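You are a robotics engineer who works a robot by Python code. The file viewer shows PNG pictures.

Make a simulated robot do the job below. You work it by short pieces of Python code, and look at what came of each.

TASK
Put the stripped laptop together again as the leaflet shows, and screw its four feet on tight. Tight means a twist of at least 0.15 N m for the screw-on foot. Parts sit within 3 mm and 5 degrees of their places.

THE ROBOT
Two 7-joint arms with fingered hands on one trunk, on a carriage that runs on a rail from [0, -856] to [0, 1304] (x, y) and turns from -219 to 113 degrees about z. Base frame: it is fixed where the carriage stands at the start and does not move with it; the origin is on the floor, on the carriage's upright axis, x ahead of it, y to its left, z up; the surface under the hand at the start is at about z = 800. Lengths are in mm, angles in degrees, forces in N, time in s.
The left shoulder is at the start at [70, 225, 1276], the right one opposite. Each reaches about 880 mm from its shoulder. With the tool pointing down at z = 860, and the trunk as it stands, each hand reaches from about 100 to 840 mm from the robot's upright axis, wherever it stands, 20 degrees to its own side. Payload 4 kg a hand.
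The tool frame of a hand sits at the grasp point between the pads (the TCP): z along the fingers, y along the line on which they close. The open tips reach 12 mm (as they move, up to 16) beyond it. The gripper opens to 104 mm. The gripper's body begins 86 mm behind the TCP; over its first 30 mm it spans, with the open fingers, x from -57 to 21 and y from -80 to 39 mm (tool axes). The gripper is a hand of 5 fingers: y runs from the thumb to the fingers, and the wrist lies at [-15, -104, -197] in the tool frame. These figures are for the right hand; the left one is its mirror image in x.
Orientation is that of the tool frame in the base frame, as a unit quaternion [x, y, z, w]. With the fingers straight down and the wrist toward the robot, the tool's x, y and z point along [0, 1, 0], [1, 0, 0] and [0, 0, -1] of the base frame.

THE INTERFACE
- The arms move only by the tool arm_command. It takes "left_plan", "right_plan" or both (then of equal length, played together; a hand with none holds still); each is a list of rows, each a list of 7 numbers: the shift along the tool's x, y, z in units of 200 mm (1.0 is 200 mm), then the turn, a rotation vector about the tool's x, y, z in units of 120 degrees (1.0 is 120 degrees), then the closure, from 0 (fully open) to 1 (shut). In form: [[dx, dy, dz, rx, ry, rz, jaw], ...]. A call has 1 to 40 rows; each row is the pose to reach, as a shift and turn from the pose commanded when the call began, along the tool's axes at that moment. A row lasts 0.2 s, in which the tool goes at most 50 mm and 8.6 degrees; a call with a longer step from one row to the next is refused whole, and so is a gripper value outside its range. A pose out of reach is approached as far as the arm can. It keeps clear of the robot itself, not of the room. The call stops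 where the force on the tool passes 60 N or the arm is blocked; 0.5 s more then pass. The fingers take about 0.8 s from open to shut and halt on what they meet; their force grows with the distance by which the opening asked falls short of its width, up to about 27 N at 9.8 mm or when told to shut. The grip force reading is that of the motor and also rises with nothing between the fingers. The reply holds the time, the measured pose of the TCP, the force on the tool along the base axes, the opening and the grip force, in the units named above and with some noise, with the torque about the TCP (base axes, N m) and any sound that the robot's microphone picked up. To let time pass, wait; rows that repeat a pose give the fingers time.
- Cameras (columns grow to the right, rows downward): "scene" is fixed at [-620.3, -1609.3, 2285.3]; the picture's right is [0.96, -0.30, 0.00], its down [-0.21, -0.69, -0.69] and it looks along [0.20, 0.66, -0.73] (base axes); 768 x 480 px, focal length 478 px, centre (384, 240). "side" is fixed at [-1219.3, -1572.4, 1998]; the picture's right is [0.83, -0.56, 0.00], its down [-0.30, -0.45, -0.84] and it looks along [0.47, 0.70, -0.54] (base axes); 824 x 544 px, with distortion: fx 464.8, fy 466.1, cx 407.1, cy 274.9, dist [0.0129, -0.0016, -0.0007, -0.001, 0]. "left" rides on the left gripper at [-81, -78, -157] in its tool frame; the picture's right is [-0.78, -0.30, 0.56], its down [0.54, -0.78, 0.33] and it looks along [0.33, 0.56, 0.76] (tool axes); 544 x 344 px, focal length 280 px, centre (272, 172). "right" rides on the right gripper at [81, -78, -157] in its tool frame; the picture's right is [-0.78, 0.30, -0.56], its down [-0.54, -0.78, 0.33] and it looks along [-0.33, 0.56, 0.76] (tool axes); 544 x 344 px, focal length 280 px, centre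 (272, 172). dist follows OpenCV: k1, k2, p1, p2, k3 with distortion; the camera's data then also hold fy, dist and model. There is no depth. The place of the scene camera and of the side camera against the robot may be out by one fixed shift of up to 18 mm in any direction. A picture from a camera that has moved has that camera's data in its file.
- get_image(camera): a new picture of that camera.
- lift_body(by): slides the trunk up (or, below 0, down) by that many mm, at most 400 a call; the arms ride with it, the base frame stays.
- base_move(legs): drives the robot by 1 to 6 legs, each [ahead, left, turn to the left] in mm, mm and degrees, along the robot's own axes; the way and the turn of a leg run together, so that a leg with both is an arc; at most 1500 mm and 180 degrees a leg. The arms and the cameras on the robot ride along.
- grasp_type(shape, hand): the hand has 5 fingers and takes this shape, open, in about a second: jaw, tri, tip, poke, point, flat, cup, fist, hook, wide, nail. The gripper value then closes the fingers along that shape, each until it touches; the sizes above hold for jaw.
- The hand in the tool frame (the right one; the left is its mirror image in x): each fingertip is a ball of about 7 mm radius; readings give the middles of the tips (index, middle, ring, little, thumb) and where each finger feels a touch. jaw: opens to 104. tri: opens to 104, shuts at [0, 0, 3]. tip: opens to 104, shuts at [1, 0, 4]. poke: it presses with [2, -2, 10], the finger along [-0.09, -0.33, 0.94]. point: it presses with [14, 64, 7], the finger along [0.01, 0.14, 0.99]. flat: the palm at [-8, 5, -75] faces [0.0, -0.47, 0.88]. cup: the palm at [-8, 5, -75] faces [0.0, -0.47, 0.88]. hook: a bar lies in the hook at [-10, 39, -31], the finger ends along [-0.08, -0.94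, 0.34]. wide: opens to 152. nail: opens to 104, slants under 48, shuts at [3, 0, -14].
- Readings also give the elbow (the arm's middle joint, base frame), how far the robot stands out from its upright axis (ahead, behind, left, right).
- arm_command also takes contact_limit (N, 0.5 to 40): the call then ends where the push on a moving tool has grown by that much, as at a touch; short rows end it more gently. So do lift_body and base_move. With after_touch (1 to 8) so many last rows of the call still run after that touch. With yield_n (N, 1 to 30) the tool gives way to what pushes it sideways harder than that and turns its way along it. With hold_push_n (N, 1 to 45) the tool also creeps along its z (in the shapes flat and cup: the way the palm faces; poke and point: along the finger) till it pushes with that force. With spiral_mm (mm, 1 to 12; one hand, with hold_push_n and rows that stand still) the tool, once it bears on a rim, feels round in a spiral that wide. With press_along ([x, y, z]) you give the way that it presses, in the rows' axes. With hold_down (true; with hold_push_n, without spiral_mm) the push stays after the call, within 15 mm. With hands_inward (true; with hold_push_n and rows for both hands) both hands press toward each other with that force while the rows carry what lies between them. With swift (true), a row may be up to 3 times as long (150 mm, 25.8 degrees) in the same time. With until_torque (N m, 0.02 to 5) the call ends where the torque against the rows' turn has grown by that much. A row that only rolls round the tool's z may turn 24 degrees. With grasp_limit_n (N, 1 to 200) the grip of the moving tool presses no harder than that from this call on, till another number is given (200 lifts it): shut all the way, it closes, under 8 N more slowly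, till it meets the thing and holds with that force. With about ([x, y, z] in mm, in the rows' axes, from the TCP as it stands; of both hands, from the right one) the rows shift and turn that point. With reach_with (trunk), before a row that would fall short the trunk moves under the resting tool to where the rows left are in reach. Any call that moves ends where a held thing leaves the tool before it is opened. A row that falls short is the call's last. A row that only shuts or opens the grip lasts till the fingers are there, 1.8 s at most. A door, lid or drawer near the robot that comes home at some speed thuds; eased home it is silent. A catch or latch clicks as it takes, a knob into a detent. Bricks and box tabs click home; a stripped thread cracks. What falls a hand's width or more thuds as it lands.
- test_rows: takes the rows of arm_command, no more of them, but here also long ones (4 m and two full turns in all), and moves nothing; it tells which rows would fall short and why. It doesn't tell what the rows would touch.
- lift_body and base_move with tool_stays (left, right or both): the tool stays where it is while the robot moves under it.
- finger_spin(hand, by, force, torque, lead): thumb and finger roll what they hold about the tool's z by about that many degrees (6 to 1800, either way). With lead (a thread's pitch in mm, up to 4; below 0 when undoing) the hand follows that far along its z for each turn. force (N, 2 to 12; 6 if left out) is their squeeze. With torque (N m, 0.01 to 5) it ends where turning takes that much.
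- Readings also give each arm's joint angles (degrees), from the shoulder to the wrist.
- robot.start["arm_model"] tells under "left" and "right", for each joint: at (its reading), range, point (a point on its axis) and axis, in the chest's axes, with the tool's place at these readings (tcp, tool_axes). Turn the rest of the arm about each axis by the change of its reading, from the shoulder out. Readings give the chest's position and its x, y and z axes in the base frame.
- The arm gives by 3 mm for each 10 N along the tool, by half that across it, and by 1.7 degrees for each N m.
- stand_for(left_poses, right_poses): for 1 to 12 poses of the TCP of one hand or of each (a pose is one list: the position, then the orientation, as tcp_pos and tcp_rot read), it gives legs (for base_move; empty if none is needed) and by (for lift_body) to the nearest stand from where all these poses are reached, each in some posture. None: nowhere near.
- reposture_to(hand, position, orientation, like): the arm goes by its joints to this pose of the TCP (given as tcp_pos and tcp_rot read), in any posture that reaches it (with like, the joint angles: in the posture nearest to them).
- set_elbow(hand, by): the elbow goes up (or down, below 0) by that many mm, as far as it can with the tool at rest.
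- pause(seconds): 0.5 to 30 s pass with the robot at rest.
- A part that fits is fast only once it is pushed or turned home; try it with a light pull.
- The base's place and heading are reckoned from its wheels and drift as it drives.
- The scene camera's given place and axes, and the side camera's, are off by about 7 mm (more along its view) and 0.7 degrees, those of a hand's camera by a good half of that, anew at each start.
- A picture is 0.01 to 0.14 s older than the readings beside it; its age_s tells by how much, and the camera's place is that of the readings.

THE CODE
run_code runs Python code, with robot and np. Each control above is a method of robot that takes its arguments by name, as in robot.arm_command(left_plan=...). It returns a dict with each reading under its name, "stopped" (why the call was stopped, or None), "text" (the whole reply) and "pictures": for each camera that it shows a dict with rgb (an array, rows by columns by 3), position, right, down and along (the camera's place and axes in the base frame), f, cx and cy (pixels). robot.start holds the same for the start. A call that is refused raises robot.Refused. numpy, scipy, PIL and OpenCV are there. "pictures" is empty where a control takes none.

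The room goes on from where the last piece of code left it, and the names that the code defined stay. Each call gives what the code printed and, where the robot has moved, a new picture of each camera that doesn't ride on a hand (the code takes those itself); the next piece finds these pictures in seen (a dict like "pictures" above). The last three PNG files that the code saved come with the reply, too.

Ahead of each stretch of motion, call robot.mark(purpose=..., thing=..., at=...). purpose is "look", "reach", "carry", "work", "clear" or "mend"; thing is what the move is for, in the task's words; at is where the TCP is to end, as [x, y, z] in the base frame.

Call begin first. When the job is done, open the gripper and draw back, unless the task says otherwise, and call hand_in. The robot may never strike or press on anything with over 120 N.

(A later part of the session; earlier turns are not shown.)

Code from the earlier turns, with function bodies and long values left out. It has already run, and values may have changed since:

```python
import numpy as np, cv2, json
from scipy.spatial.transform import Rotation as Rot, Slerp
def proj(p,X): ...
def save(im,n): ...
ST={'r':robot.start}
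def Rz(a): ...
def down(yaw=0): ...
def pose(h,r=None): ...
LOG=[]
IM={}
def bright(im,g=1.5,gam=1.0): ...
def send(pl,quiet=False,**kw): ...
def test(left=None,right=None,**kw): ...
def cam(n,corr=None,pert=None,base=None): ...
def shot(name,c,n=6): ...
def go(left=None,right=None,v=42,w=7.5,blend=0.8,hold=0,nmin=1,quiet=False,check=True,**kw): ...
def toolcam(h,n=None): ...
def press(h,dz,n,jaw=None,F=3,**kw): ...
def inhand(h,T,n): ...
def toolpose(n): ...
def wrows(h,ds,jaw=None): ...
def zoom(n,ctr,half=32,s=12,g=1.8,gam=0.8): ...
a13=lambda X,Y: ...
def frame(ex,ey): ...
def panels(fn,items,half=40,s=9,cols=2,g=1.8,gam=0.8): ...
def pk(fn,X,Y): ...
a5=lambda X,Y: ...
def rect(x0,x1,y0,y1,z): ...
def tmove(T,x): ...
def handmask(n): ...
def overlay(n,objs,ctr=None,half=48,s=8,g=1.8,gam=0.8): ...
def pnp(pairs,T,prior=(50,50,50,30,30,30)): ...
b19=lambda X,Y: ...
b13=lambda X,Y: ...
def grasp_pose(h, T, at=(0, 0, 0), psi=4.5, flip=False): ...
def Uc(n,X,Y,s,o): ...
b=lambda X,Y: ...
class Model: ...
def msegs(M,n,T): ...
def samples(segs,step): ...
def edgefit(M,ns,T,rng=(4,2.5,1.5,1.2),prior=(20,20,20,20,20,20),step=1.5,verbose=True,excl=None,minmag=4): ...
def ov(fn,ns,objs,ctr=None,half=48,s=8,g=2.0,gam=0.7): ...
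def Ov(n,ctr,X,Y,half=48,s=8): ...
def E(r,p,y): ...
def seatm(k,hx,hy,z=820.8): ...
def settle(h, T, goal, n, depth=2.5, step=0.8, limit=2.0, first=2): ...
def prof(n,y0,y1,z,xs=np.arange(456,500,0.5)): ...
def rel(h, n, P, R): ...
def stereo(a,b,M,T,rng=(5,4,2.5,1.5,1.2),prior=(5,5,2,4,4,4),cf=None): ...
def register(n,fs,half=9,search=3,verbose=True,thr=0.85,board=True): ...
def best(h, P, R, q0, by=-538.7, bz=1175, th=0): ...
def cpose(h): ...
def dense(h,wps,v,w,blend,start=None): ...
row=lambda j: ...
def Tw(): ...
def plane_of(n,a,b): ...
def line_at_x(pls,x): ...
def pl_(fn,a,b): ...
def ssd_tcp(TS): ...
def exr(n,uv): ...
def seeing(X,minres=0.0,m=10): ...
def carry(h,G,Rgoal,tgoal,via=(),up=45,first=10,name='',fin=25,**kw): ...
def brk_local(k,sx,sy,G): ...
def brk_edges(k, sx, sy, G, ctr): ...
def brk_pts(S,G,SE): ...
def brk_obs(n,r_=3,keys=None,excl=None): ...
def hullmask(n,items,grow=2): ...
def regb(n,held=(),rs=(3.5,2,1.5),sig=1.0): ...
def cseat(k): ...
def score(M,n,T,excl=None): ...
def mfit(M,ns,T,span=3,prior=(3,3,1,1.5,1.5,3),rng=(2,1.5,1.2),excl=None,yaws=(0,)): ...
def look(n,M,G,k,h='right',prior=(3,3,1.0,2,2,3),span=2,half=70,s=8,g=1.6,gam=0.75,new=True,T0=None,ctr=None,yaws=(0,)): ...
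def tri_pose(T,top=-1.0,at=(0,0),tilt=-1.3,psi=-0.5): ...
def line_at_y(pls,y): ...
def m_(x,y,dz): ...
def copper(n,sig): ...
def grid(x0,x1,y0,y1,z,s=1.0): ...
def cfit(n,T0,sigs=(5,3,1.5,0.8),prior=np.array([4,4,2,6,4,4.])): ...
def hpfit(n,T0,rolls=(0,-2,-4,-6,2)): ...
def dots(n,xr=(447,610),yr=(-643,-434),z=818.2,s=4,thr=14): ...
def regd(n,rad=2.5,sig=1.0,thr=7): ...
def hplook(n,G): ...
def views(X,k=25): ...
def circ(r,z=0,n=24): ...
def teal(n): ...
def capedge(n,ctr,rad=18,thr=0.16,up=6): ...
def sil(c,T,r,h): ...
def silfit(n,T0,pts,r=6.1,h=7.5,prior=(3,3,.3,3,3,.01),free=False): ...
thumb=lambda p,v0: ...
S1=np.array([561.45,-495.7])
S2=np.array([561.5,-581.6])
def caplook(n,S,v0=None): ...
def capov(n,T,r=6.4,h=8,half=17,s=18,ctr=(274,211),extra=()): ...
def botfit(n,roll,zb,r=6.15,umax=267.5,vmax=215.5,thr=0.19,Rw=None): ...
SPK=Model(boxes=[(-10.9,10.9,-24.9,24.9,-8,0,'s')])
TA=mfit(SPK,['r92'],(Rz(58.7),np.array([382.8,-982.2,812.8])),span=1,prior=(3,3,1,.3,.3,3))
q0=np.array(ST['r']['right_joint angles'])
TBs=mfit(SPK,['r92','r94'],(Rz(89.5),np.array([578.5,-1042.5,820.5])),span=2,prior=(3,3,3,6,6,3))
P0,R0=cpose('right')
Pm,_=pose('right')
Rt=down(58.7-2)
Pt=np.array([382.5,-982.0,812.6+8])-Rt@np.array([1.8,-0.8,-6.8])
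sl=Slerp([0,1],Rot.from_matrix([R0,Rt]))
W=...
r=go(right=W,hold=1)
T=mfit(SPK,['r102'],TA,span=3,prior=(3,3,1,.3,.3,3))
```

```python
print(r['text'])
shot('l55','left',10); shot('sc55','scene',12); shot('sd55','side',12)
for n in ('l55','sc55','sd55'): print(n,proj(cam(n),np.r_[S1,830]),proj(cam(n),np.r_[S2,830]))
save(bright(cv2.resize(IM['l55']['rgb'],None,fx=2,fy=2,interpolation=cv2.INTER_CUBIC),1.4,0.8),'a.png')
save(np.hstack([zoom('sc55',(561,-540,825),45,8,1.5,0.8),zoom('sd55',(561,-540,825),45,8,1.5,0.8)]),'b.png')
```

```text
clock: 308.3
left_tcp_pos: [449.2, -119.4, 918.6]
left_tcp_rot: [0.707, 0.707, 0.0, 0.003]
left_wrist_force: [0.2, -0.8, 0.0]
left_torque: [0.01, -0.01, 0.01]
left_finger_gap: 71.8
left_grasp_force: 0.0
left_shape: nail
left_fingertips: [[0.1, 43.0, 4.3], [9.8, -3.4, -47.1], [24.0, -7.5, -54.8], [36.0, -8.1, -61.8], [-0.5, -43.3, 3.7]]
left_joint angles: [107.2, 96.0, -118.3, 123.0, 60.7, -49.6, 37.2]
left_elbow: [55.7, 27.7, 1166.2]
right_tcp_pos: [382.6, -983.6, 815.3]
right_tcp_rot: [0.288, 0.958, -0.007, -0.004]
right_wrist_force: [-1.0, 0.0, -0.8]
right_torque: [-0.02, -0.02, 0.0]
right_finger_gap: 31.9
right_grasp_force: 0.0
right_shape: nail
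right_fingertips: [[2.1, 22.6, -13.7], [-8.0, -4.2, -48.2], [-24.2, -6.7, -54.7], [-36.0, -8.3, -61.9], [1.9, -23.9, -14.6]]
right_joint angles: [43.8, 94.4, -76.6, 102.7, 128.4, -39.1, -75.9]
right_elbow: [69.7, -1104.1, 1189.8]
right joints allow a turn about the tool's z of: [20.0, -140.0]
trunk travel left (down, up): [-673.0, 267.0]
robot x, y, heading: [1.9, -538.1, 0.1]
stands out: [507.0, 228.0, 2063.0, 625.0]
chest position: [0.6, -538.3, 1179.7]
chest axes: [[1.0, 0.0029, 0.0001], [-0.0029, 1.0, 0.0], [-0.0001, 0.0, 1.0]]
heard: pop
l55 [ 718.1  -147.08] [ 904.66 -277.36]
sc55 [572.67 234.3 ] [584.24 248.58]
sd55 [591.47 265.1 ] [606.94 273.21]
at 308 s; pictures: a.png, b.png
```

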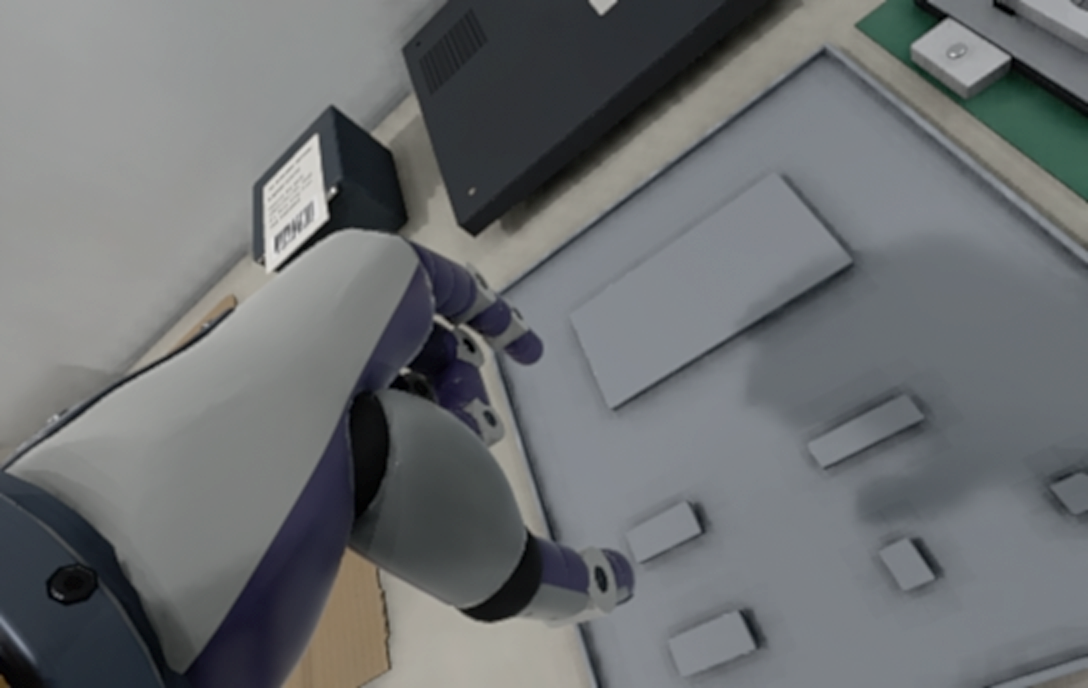

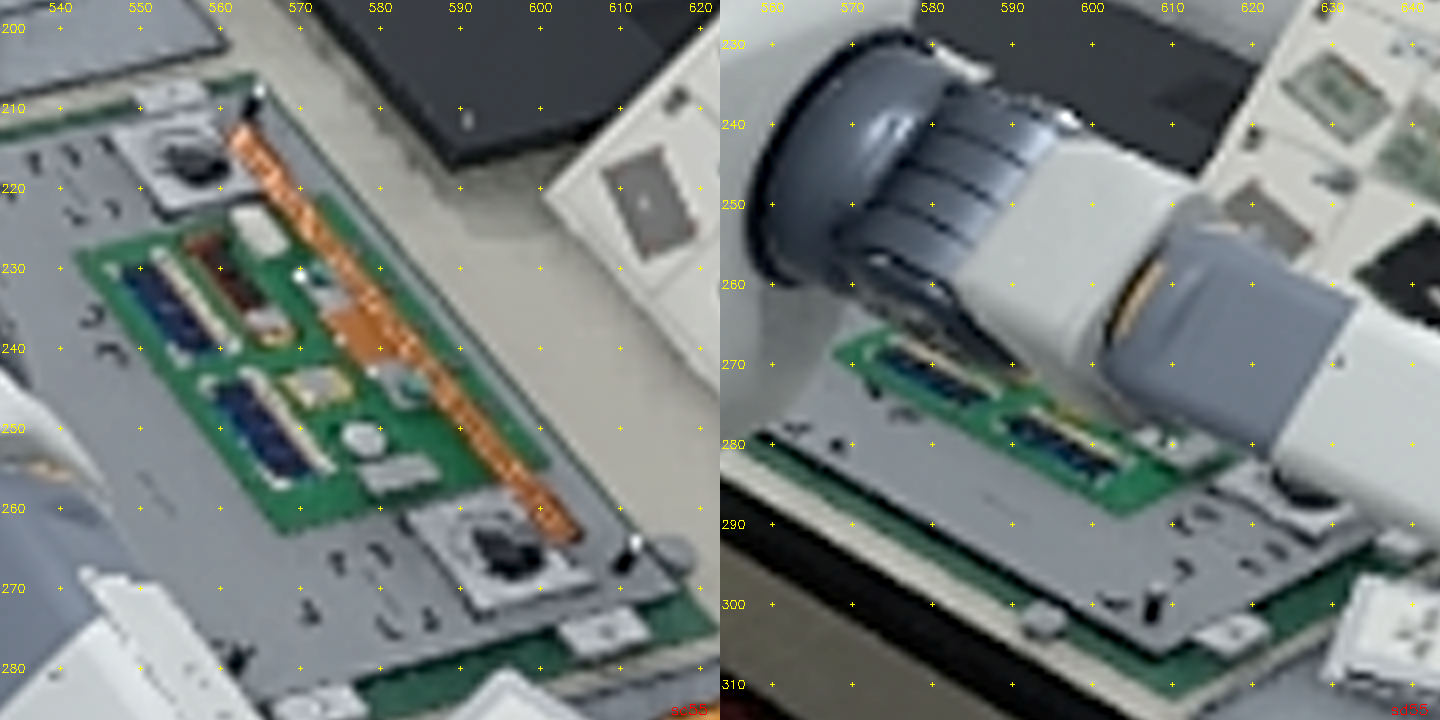

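```python
print([(l['clock'],l.get('heard')) for l in LOG if l.get('heard')])
Rl=down(-40); Pl=np.array([553.,-545,868])
P0,R0=pose('left'); sl=Slerp([0,1],Rot.from_matrix([R0,Rl]))
W=[(np.array([505,-340,905.]),sl(0.55).as_matrix(),0.7),(Pl,Rl,0.85)]
t=test(left=W,hold=1)
print(best('left',np.r_[S2,823],Rl,np.array(ST['r']['left_joint angles']),bz=1179))
tc=toolcam('left'); 
for X in (np.r_[S1,830],np.r_[S2,830],(580,-690,824)): print(proj(tc,Rl.T@(np.array(X,float)-Pl)))
```

```text
[(104.0, 'snap'), (111.7, 'snap'), (124.6, 'snap'), (147.8, 'snap'), (168.3, 'snap'), (278.1, 'snap'), (304.4, 'snap'), (308.3, 'pop')]
14 rows: every row is in reach
left fingertips at the last pose, as now bent (base frame): [[586.0, -573.0, 864.0], [556.0, -536.0, 915.0], [564.0, -522.0, 923.0], [570.0, -513.0, 930.0], [519.0, -517.0, 865.0]]
(44, 0.0, [78, 21, -102, 92, 50, -46, 48])
[270.23 285.72]
[313.  184.9]
[345.56  71.96]
at 308 s; pictures: scene, side
```

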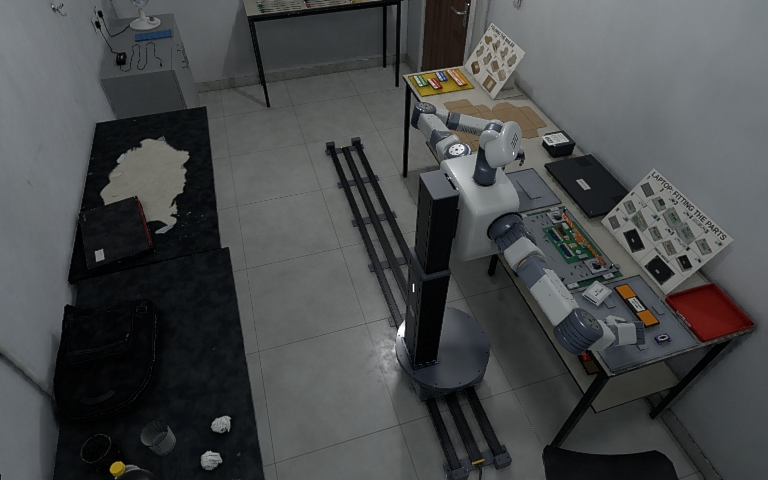

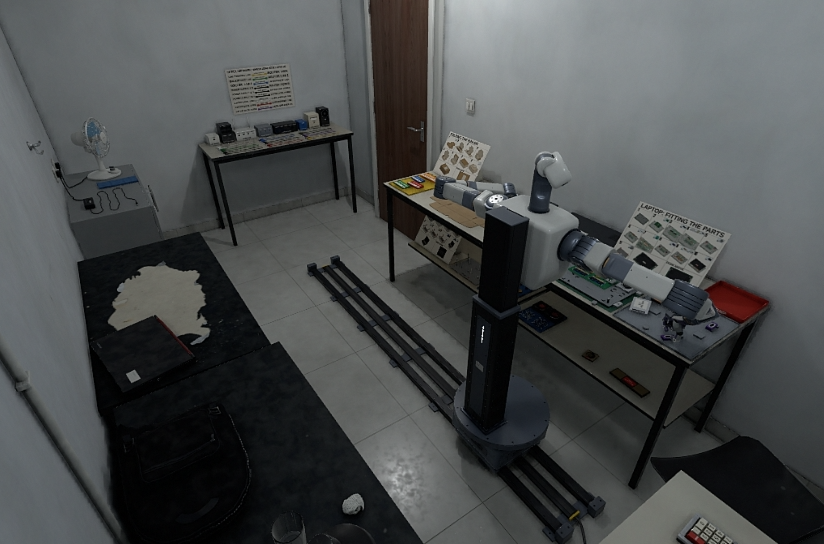

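```python
for y in (-20,-40):
  Rl=down(y)
  for Pl in [(540,-480,865),(560,-470,865),(545,-450,870),(530,-470,865),(570,-490,860)]:
    print(y,Pl,[proj(tc,Rl.T@(np.array(X,float)-Pl)).round().tolist() for X in (np.r_[S1,830],np.r_[S2,830],(580,-690,824))])
```

```text
-20 (540, -480, 865) [[298.0, 198.0], [369.0, 114.0], [446.0, -2.0]]
-20 (560, -470, 865) [[322.0, 204.0], [399.0, 114.0], [481.0, -9.0]]
-20 (545, -450, 870) [[329.0, 175.0], [402.0, 89.0], [480.0, -29.0]]
-20 (530, -470, 865) [[298.0, 182.0], [368.0, 99.0], [443.0, -15.0]]
-20 (570, -490, 860) [[311.0, 231.0], [390.0, 140.0], [475.0, 11.0]]
-40 (540, -480, 865) [[289.0, 203.0], [328.0, 110.0], [358.0, 10.0]]
-40 (560, -470, 865) [[313.0, 199.0], [354.0, 102.0], [382.0, -2.0]]
-40 (545, -450, 870) [[310.0, 173.0], [349.0, 83.0], [376.0, -13.0]]
-40 (530, -470, 865) [[284.0, 188.0], [323.0, 99.0], [352.0, 3.0]]
-40 (570, -490, 860) [[311.0, 226.0], [354.0, 123.0], [384.0, 11.0]]
at 308 s; pictures: none, as the robot has not moved
```

```python
Rl=down(-25); Pl=np.array([570.,-492,866])
P0,R0=pose('left'); sl=Slerp([0,1],Rot.from_matrix([R0,Rl]))
robot.mark(purpose='mend',thing='teal cap',at=Pl.tolist())
r=go(left=[(np.array([520,-330,900.]),sl(0.6).as_matrix(),0.8),(Pl,Rl,0.95)],hold=1,grasp_limit_n=6)
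shot('l56','left',10); regd('l56')
save(bright(cv2.resize(IM['l56']['rgb'],None,fx=2,fy=2,interpolation=cv2.INTER_CUBIC),1.3,0.8),'a.png')
save(np.hstack([capov('l56',(np.eye(3),np.r_[S,830.0]),r=6.3,half=24,s=13,ctr=np.r_[S,826]) for S in (S1,S2)]),'b.png')
```

```text
t=311.3 stopped=None
 left [ 570.6 -492.1  865.5] yaw -24.9 tilt 0.2 F [0.8, -0.8, 1.0] T [-0.01, -0.03, -0.01] gap 6.2 grip 0.1 q [93, 30, -113, 103, 51, -48, 67]
  | left joints allow a turn about the tool's z of: [20.0, -140.0]
regd l56 34 of 49 med 0.13 shift [-1.22 -0.7   1.41] x span 456.0 600.0 y -591.0 -467.0
at 311 s; pictures: scene, side, a.png, b.png
```

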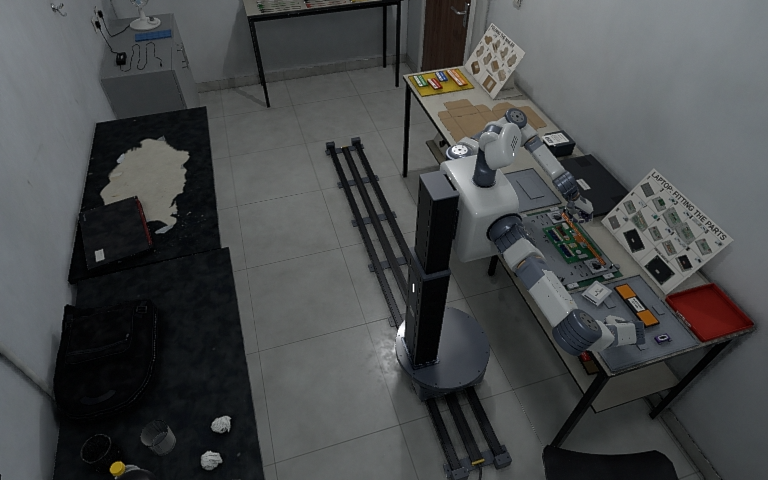

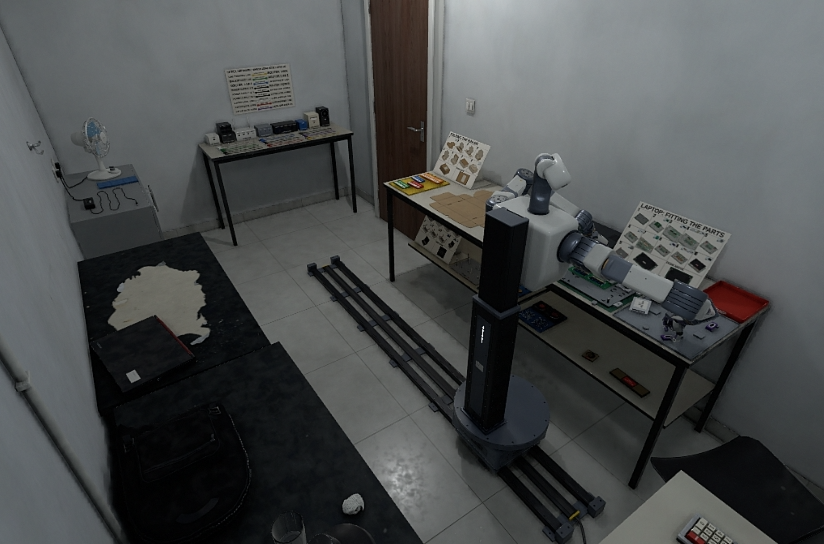

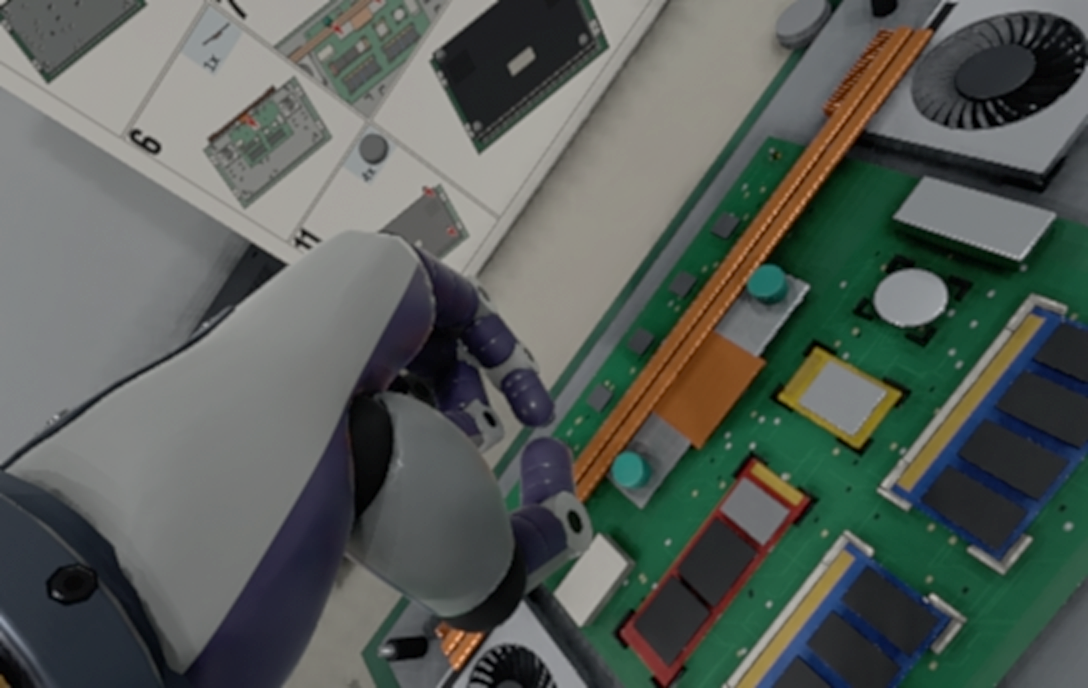

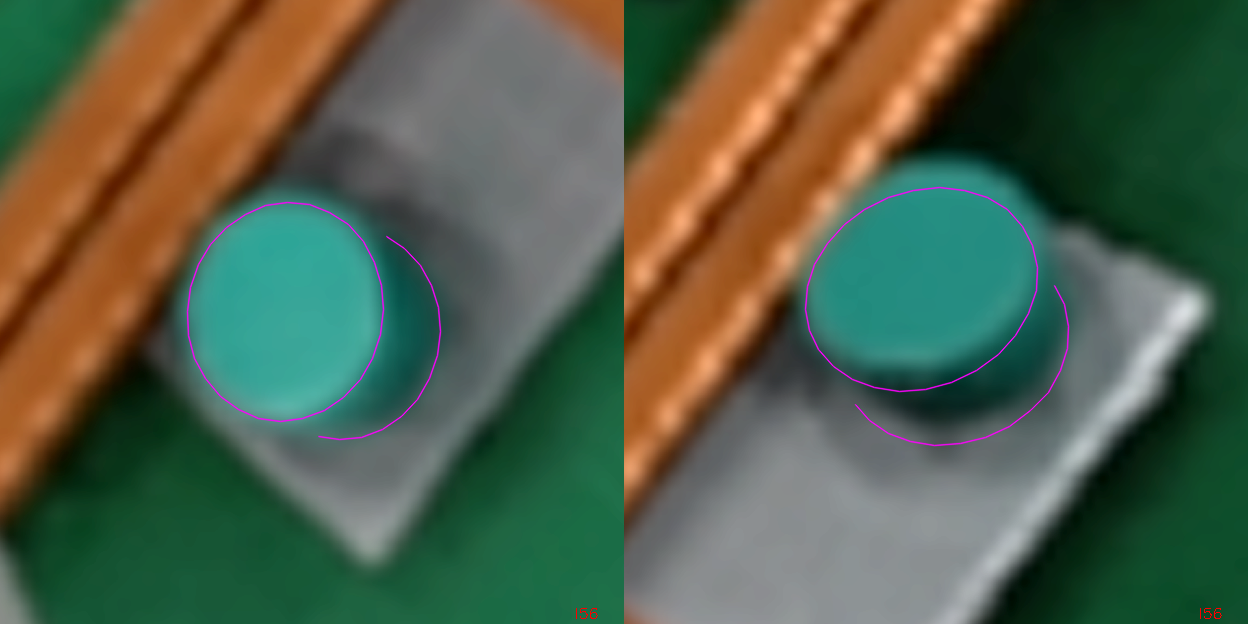

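```python
mir=lambda L:[((a[0],-a[1],a[2]),(b[0],-b[1],b[2])) for a,b in L]
base=[((-9.5,51.7,0),(9,51.7,0)),((-10.2,51.5,-0.3),(-10.2,21,-0.3)),((-9,20,0),(9,20,0)),((-14.2,19.5,-0.3),(-14.2,0,-0.3)),((22.6,114,2.6),(22.6,0,2.6)),((22.6,153,2.6),(22.6,116,2.6)),((10.0,153,0.6),(10.0,22,0.6)),((10.8,154.2,2.4),(15,154.2,2.4)),((17.5,154.2,2.4),(22,154.2,2.4))]
HP2=Model(lines=base+mir(base))
ex=lambda n,uv:np.min([np.linalg.norm(uv-proj(cam(n),np.r_[S,828]),axis=1) for S in (S1,S2)],0)<13
T0=(np.eye(3),np.array([561.8,-538.5,822]))
Tl=edgefit(HP2,['l56'],T0,rng=(2.5,1.5,1.2),prior=(2,2,2,2,2,1),excl=ex)
Tr=edgefit(HP2,['r96'],T0,rng=(2.5,1.5,1.2),prior=(2,2,2,2,2,1),excl=ex)
Tlr=edgefit(HP2,['l56','r101','r96'],T0,rng=(2.5,1.5,1.2),prior=(2,2,2,2,2,1),excl=ex)
save(np.hstack([overlay('l56',[(msegs(HP2,'l56',Tlr),Tlr)],(575,-670,822),45,8,1.4,0.8),overlay('l56',[(msegs(HP2,'l56',Tlr),Tlr)],(561,-545,822),72,5,1.4,0.8)]),'a.png')
```

```text
edgefit [('l56', 330)] med 0.18 t [ 561.3  -538.54  823.21] rpy [-0.32 -1.65 -0.33]
edgefit [('r96', 269)] med 0.13 t [ 561.39 -538.32  822.97] rpy [-0.22 -0.64 -0.29]
edgefit [('l56', 332), ('r101', 283), ('r96', 266)] med 0.18 t [ 561.43 -538.3   822.94] rpy [-0.33 -0.9  -0.31]
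at 311 s; pictures: a.png
```

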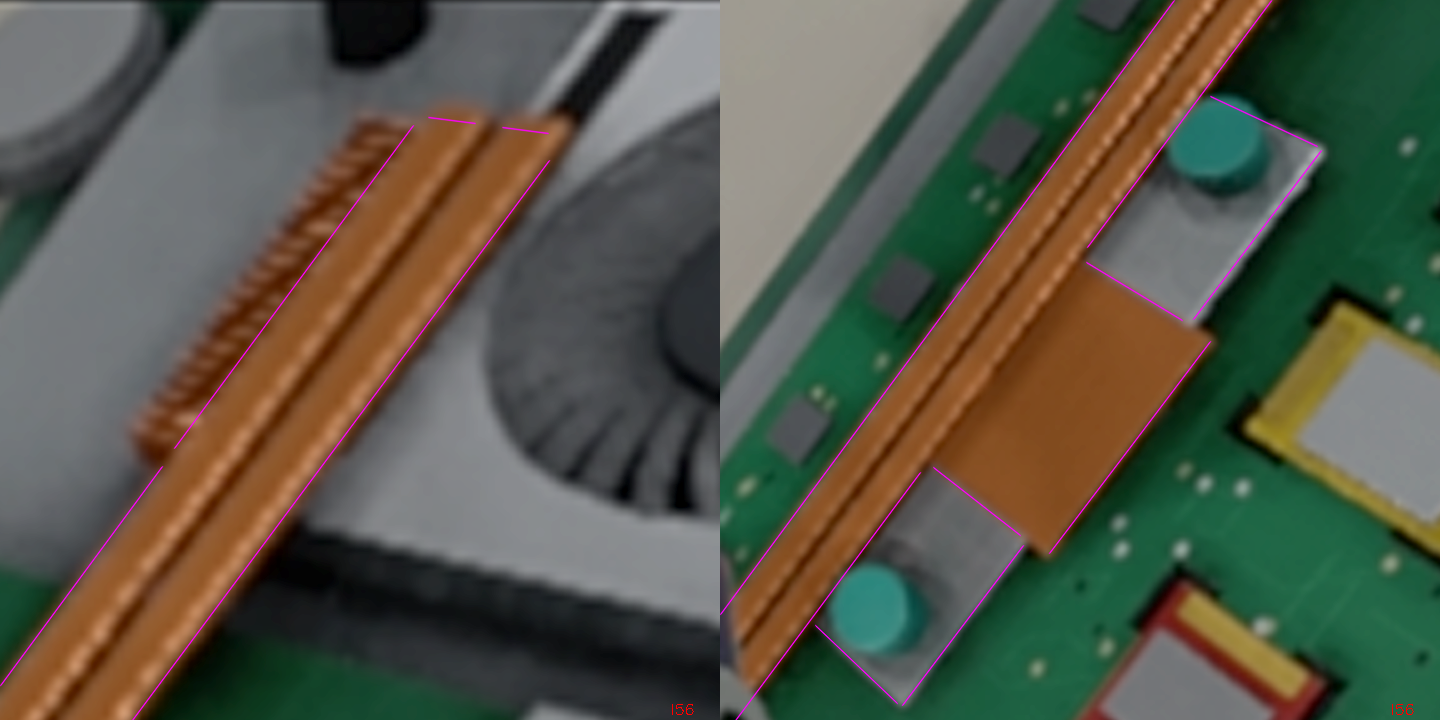

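```python
print(views((662,-800,812),10)); print(views((662,-1068,812),10)); print(views((580,-675,818),10))
panels('a',[('r2',(662,-800,812)),('r3',(662,-800,812)),('r66',(662,-800,812)),('r75',(662,-800,832)),('r80',(580,-402,820)),('r86',(580,-402,820))],half=32,s=7,cols=3,g=1.7)
```

```text
[(1.63, 'r73', [589, -877, 969]), (1.58, 'r70', [577, -856, 977]), (1.48, 'r75', [588, -876, 993]), (0.69, 'l2', [488, -707, 1199]), (0.61, 'r3', [430, -880, 1126]), (0.59, 'l1', [488, -707, 1297]), (0.38, 'r1', [240, -894, 1240]), (0.28, 'r102', [278, -1005, 969]), (0.22, 'l40', [584, -284, 973]), (0.13, 'l26a', [375, 51, 1123])]
[(0.69, 'r70', [577, -856, 977]), (0.52, 'r58', [414, -967, 991]), (0.51, 'r59', [414, -964, 972]), (0.32, 'r84', [418, -778, 959]), (0.31, 'r2', [240, -893, 1143]), (0.31, 'r1', [240, -894, 1240]), (0.11, 'l41', [584, -286, 966]), (0.09, 'l26a', [375, 51, 1123])]
[(1.57, 'l16', [495, -605, 977]), (1.51, 'l14', [495, -612, 995]), (1.19, 'l47', [447, -641, 971]), (1.14, 'l45', [444, -625, 975]), (1.07, 'r67', [465, -628, 984]), (1.03, 'r68', [464, -615, 991]), (0.97, 'l56', [467, -530, 1025]), (0.93, 'l22', [409, -662, 982]), (0.84, 'r27', [473, -788, 1053]), (0.82, 'l25', [391, -614, 1021])]
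at 311 s; pictures: a.png
```

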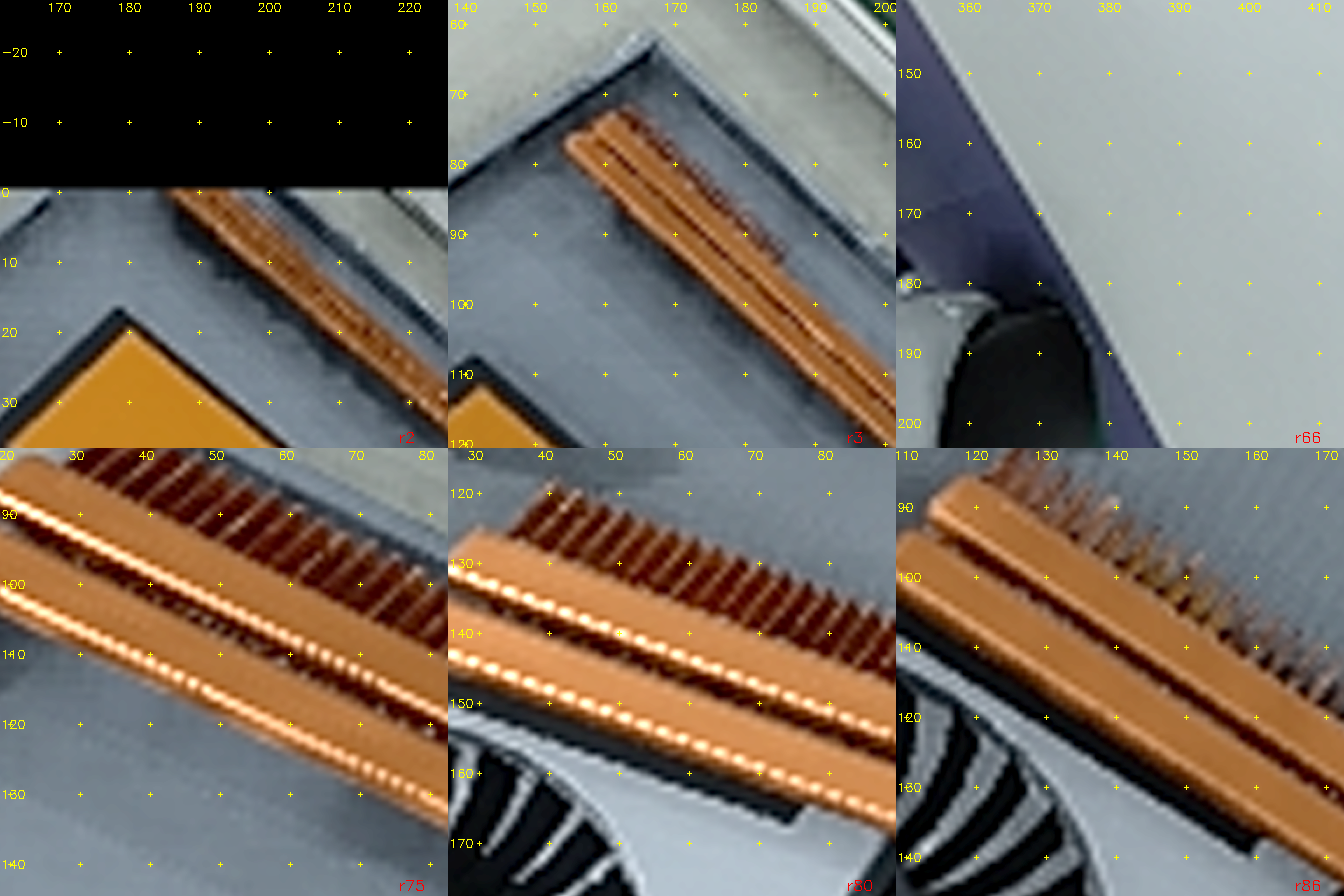

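```python
Rt=down(-25); Pt=np.r_[S2,838.0]-Rt@np.array([-3.3,-1.8,-7.0]); Pg,Rg=rel('left','l56',Pt,Rt)
robot.mark(purpose='mend',thing='teal cap',at=(Pg-[0,0,9]).tolist())
r=go(left=[(Pg+[1,12,18],Rg,1.0),(Pg,Rg,1.0,12)],hold=1,grasp_limit_n=4)
shot('l57','left',8); regd('l57'); P_,R_=toolpose('l57'); f=np.array(r['left_fingertips']); print(P_,f[[0,4]], 'mid',P_+R_@((f[0]+f[4])/2+[0,0,8]))
save(np.hstack([zoom('l57',np.r_[S2,832],26,12,1.6,0.9),capov('l57',(np.eye(3),np.r_[S2,832.3]),r=6.3,half=26,s=12,ctr=np.r_[S2,832])]),'a.png')
```

```text
t=313.2 stopped=None
 left [ 564.9 -578.1  827.8] yaw -25.3 tilt 0.3 F [0.3, 0.9, 0.8] T [-0.01, 0.03, -0.01] gap 0.3 grip 3.9 q [86, 16, -111, 94, 46, -51, 74]
  | left joints allow a turn about the tool's z of: [30.0, -130.0]
regd l57 21 of 41 med 0.13 shift [-0.66 -1.83  2.66] x span 455.0 593.0 y -620.0 -465.0
[ 564.49 -578.92  830.32] [[ -4.2   4.  -13.9]
 [ -2.4  -6.7 -15.7]] mid [ 561.86 -581.37  837.1 ]
at 313 s; pictures: scene, side, a.png
```

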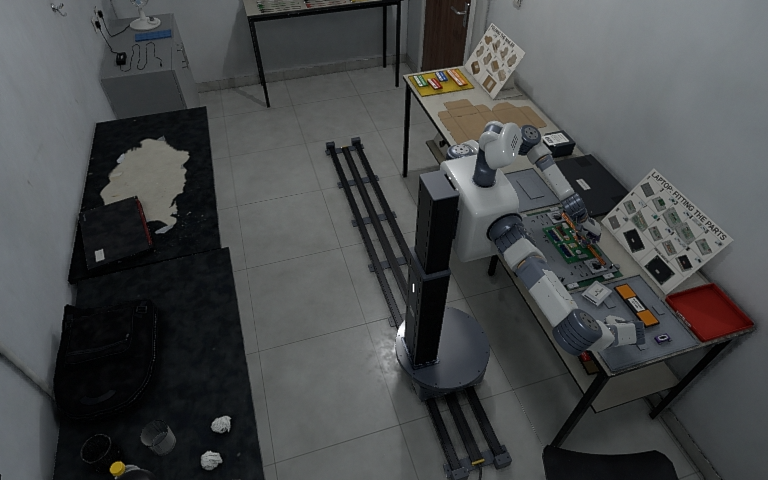

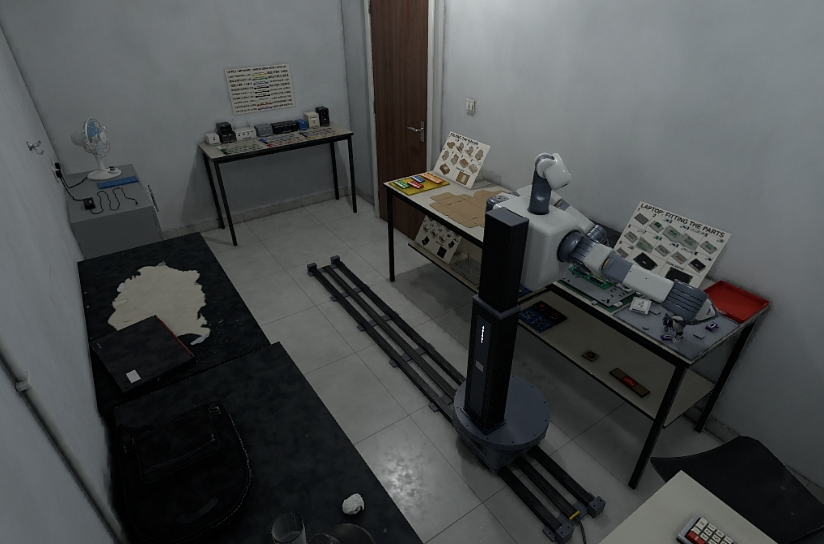

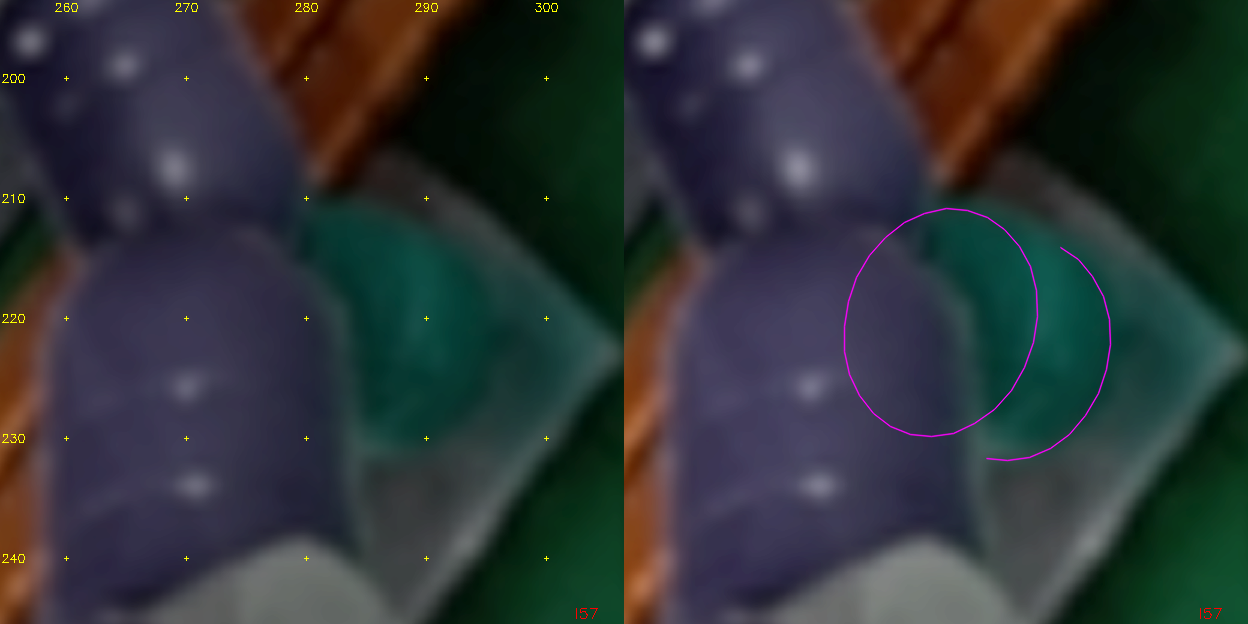

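```python
r=send(wrows('left',[(0,0,-z) for z in (2,3.5,5,6.5,8)]),contact_limit=2.0)
for F in (13,18):
    r=press('left',0,6,F=F); print(r.get('left_touch'),r['left_fingertips'][0],r['left_fingertips'][4])
    if r.get('heard'): break
shot('l58','left',8); regd('l58'); print(toolpose('l58')[0])
save(np.hstack([zoom('l58',np.r_[S2,828],26,12,1.6,0.9),capov('l58',(np.eye(3),np.r_[S2,830.5]),r=6.3,half=26,s=12,ctr=np.r_[S2,828])]),'a.png')
```

```text
t=314.8 stopped=stopped in row 5 (left hand): the force on the tool changed by as much as was asked; the commanded pose now lies on the row's line, as far along as the tool got
 left [ 564.5 -580.5  823.7] yaw -25.3 tilt 0.3 F [-0.4, 0.2, 0.1] T [0.0, 0.0, -0.02] gap 0.3 grip 3.5 q [86, 16, -111, 93, 46, -51, 74]
  | left joints allow a turn about the tool's z of: [30.0, -130.0]
  | stopped in row 5 (left hand): the force on the tool changed by as much as was asked; the commanded pose now lies on the row's line, as far along as the tool got
t=316.2 stopped=None
 left [ 565.2 -579.   822. ] yaw -25.5 tilt 0.4 F [0.8, 2.2, 11.8] T [-0.06, -0.01, 0.01] gap 0.3 grip 3.9 q [85, 16, -111, 93, 45, -51, 74]
  | left_mean force: [0.36, 0.4, 9.54]
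  | left_touch: [[-4.6, 0.3, -11.2], -, -, -, -]
  | right_mean force: [0.07, -0.06, 0.0]
  | left joints allow a turn about the tool's z of: [30.0, -120.0]
  | heard: snap
[[-4.6, 0.3, -11.2], None, None, None, None] [-4.8, 4.0, -14.5] [-1.9, -6.6, -15.9]
regd l58 21 of 41 med 0.08 shift [-1.9  -2.14  0.76] x span 455.0 600.0 y -620.0 -465.0
[ 564.96 -580.06  824.02]
at 316 s; pictures: scene, side, a.png
```

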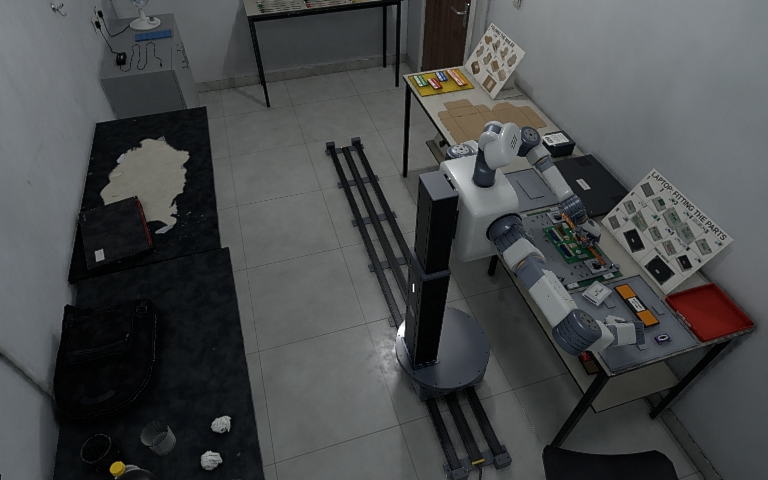

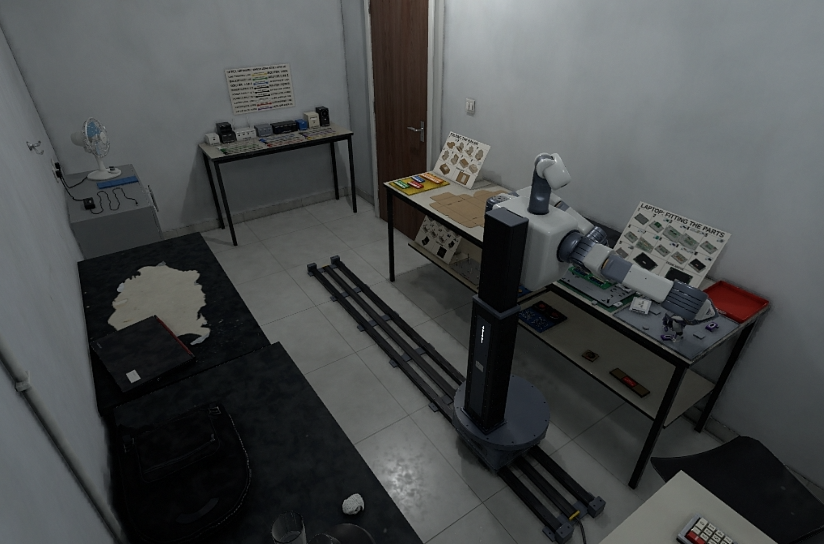

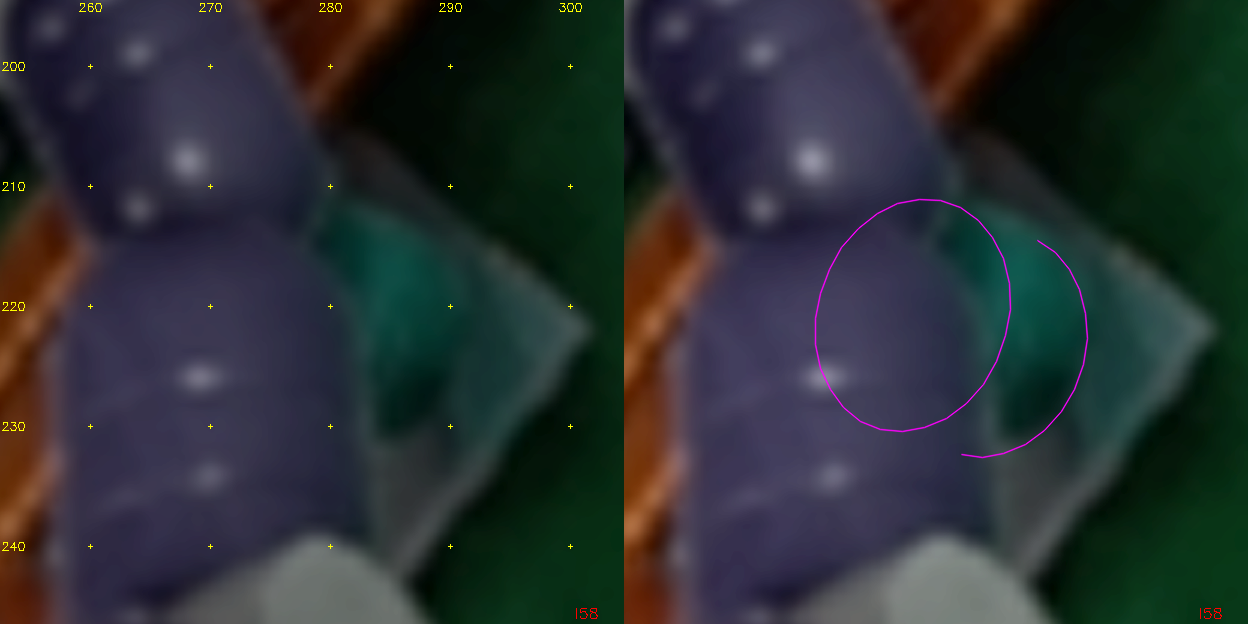

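```python
robot.mark(purpose='clear',thing='teal cap',at=(pose('left')[0]+[0,0,14]).tolist())
r=send(wrows('left',[(0,0,z) for z in (2,4,6,10,18,18)]))
shot('l59','left',8); regd('l59'); print(toolpose('l59')[0])
save(np.hstack([zoom('l59',np.r_[S2,828],26,12,1.6,0.9),capov('l59',(np.eye(3),np.r_[S2,830.5]),r=6.3,half=26,s=12,ctr=np.r_[S2,828])]),'a.png')
```

```text
t=317.7 stopped=None
 left [ 565.1 -579.1  832.2] yaw -25.3 tilt 0.4 F [-0.2, -0.1, -0.3] T [-0.03, 0.02, -0.02] gap 0.3 grip 4.1 q [86, 17, -110, 94, 47, -52, 73]
  | left joints allow a turn about the tool's z of: [30.0, -130.0]
regd l59 23 of 44 med 0.09 shift [-0.73 -2.12  1.51] x span 455.0 597.0 y -620.0 -465.0
[ 563.96 -579.57  834.73]
at 318 s; pictures: scene, side, a.png
```

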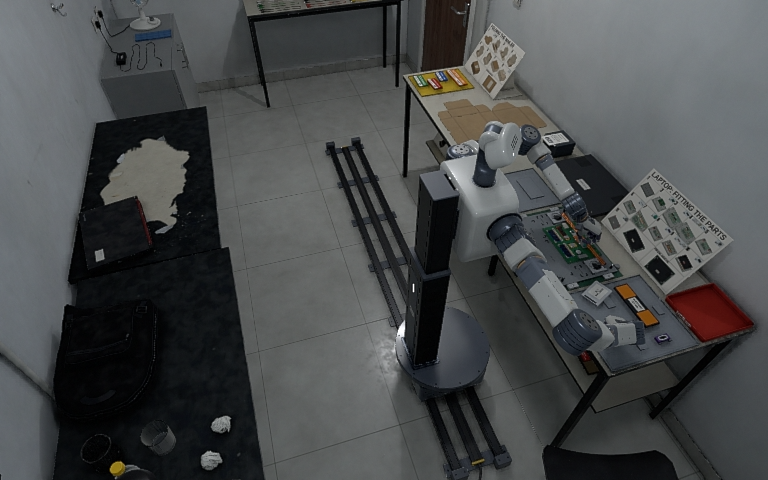

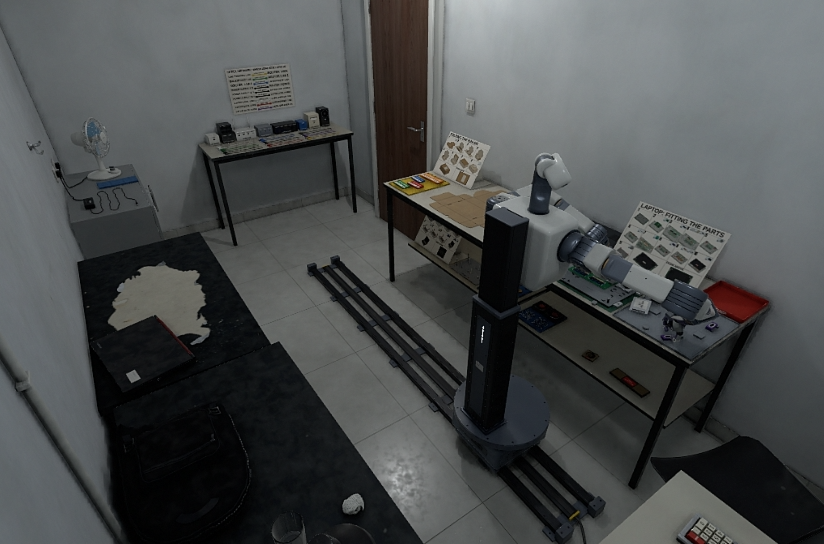

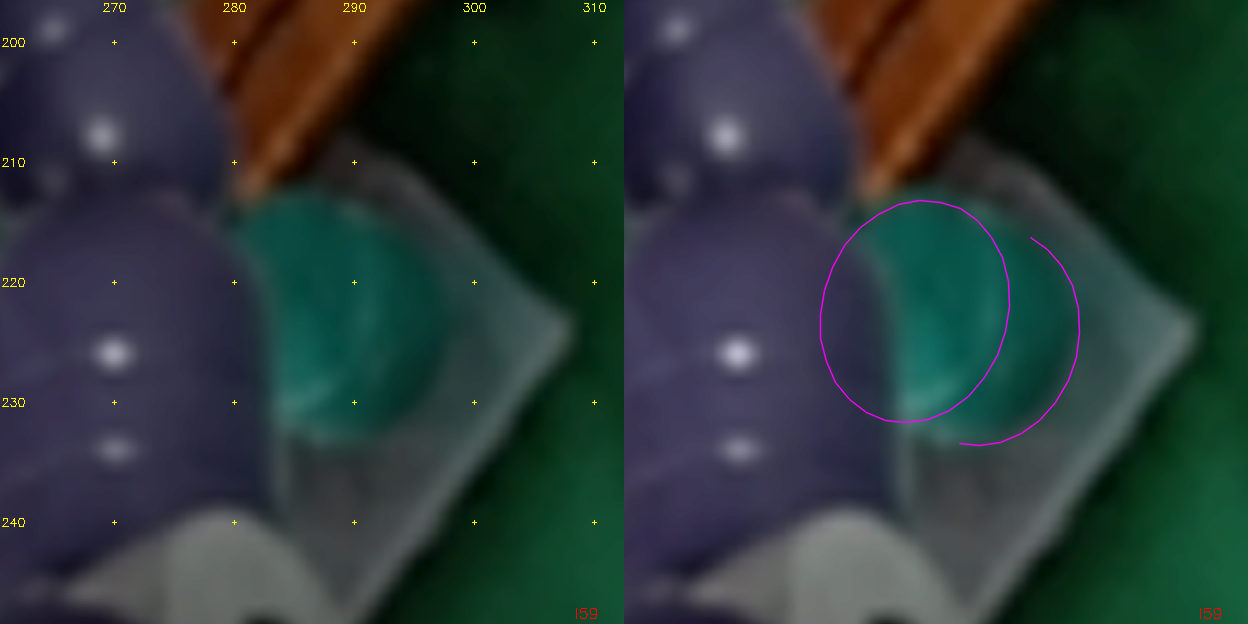

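```python
robot.mark(purpose='clear',thing='teal cap',at=[450,-120,918])
P0,R0=pose('left')
r=go(left=[(P0+[0,3,14],R0,1.0,20),(np.array([570.,-492,866]),down(-25),0.95)],hold=1)
shot('l60','left',10); regd('l60')
save(np.vstack([np.hstack([capov(n,(np.eye(3),np.r_[S,830.7]),r=6.4,half=20,s=12,ctr=np.r_[S,826]) for S in (S1,S2)]) for n in ('l56','l60')]),'b.png')
```

```text
t=319.2 stopped=None
 left [ 570.5 -492.   868.3] yaw -24.9 tilt 0.3 F [-0.2, -0.3, -0.6] T [0.01, 0.0, 0.0] gap 6.0 grip 0.0 q [92, 31, -112, 103, 51, -49, 67]
  | left joints allow a turn about the tool's z of: [20.0, -140.0]
regd l60 35 of 50 med 0.12 shift [-1.    0.08  0.32] x span 456.0 600.0 y -591.0 -467.0
at 319 s; pictures: scene, side, b.png
```

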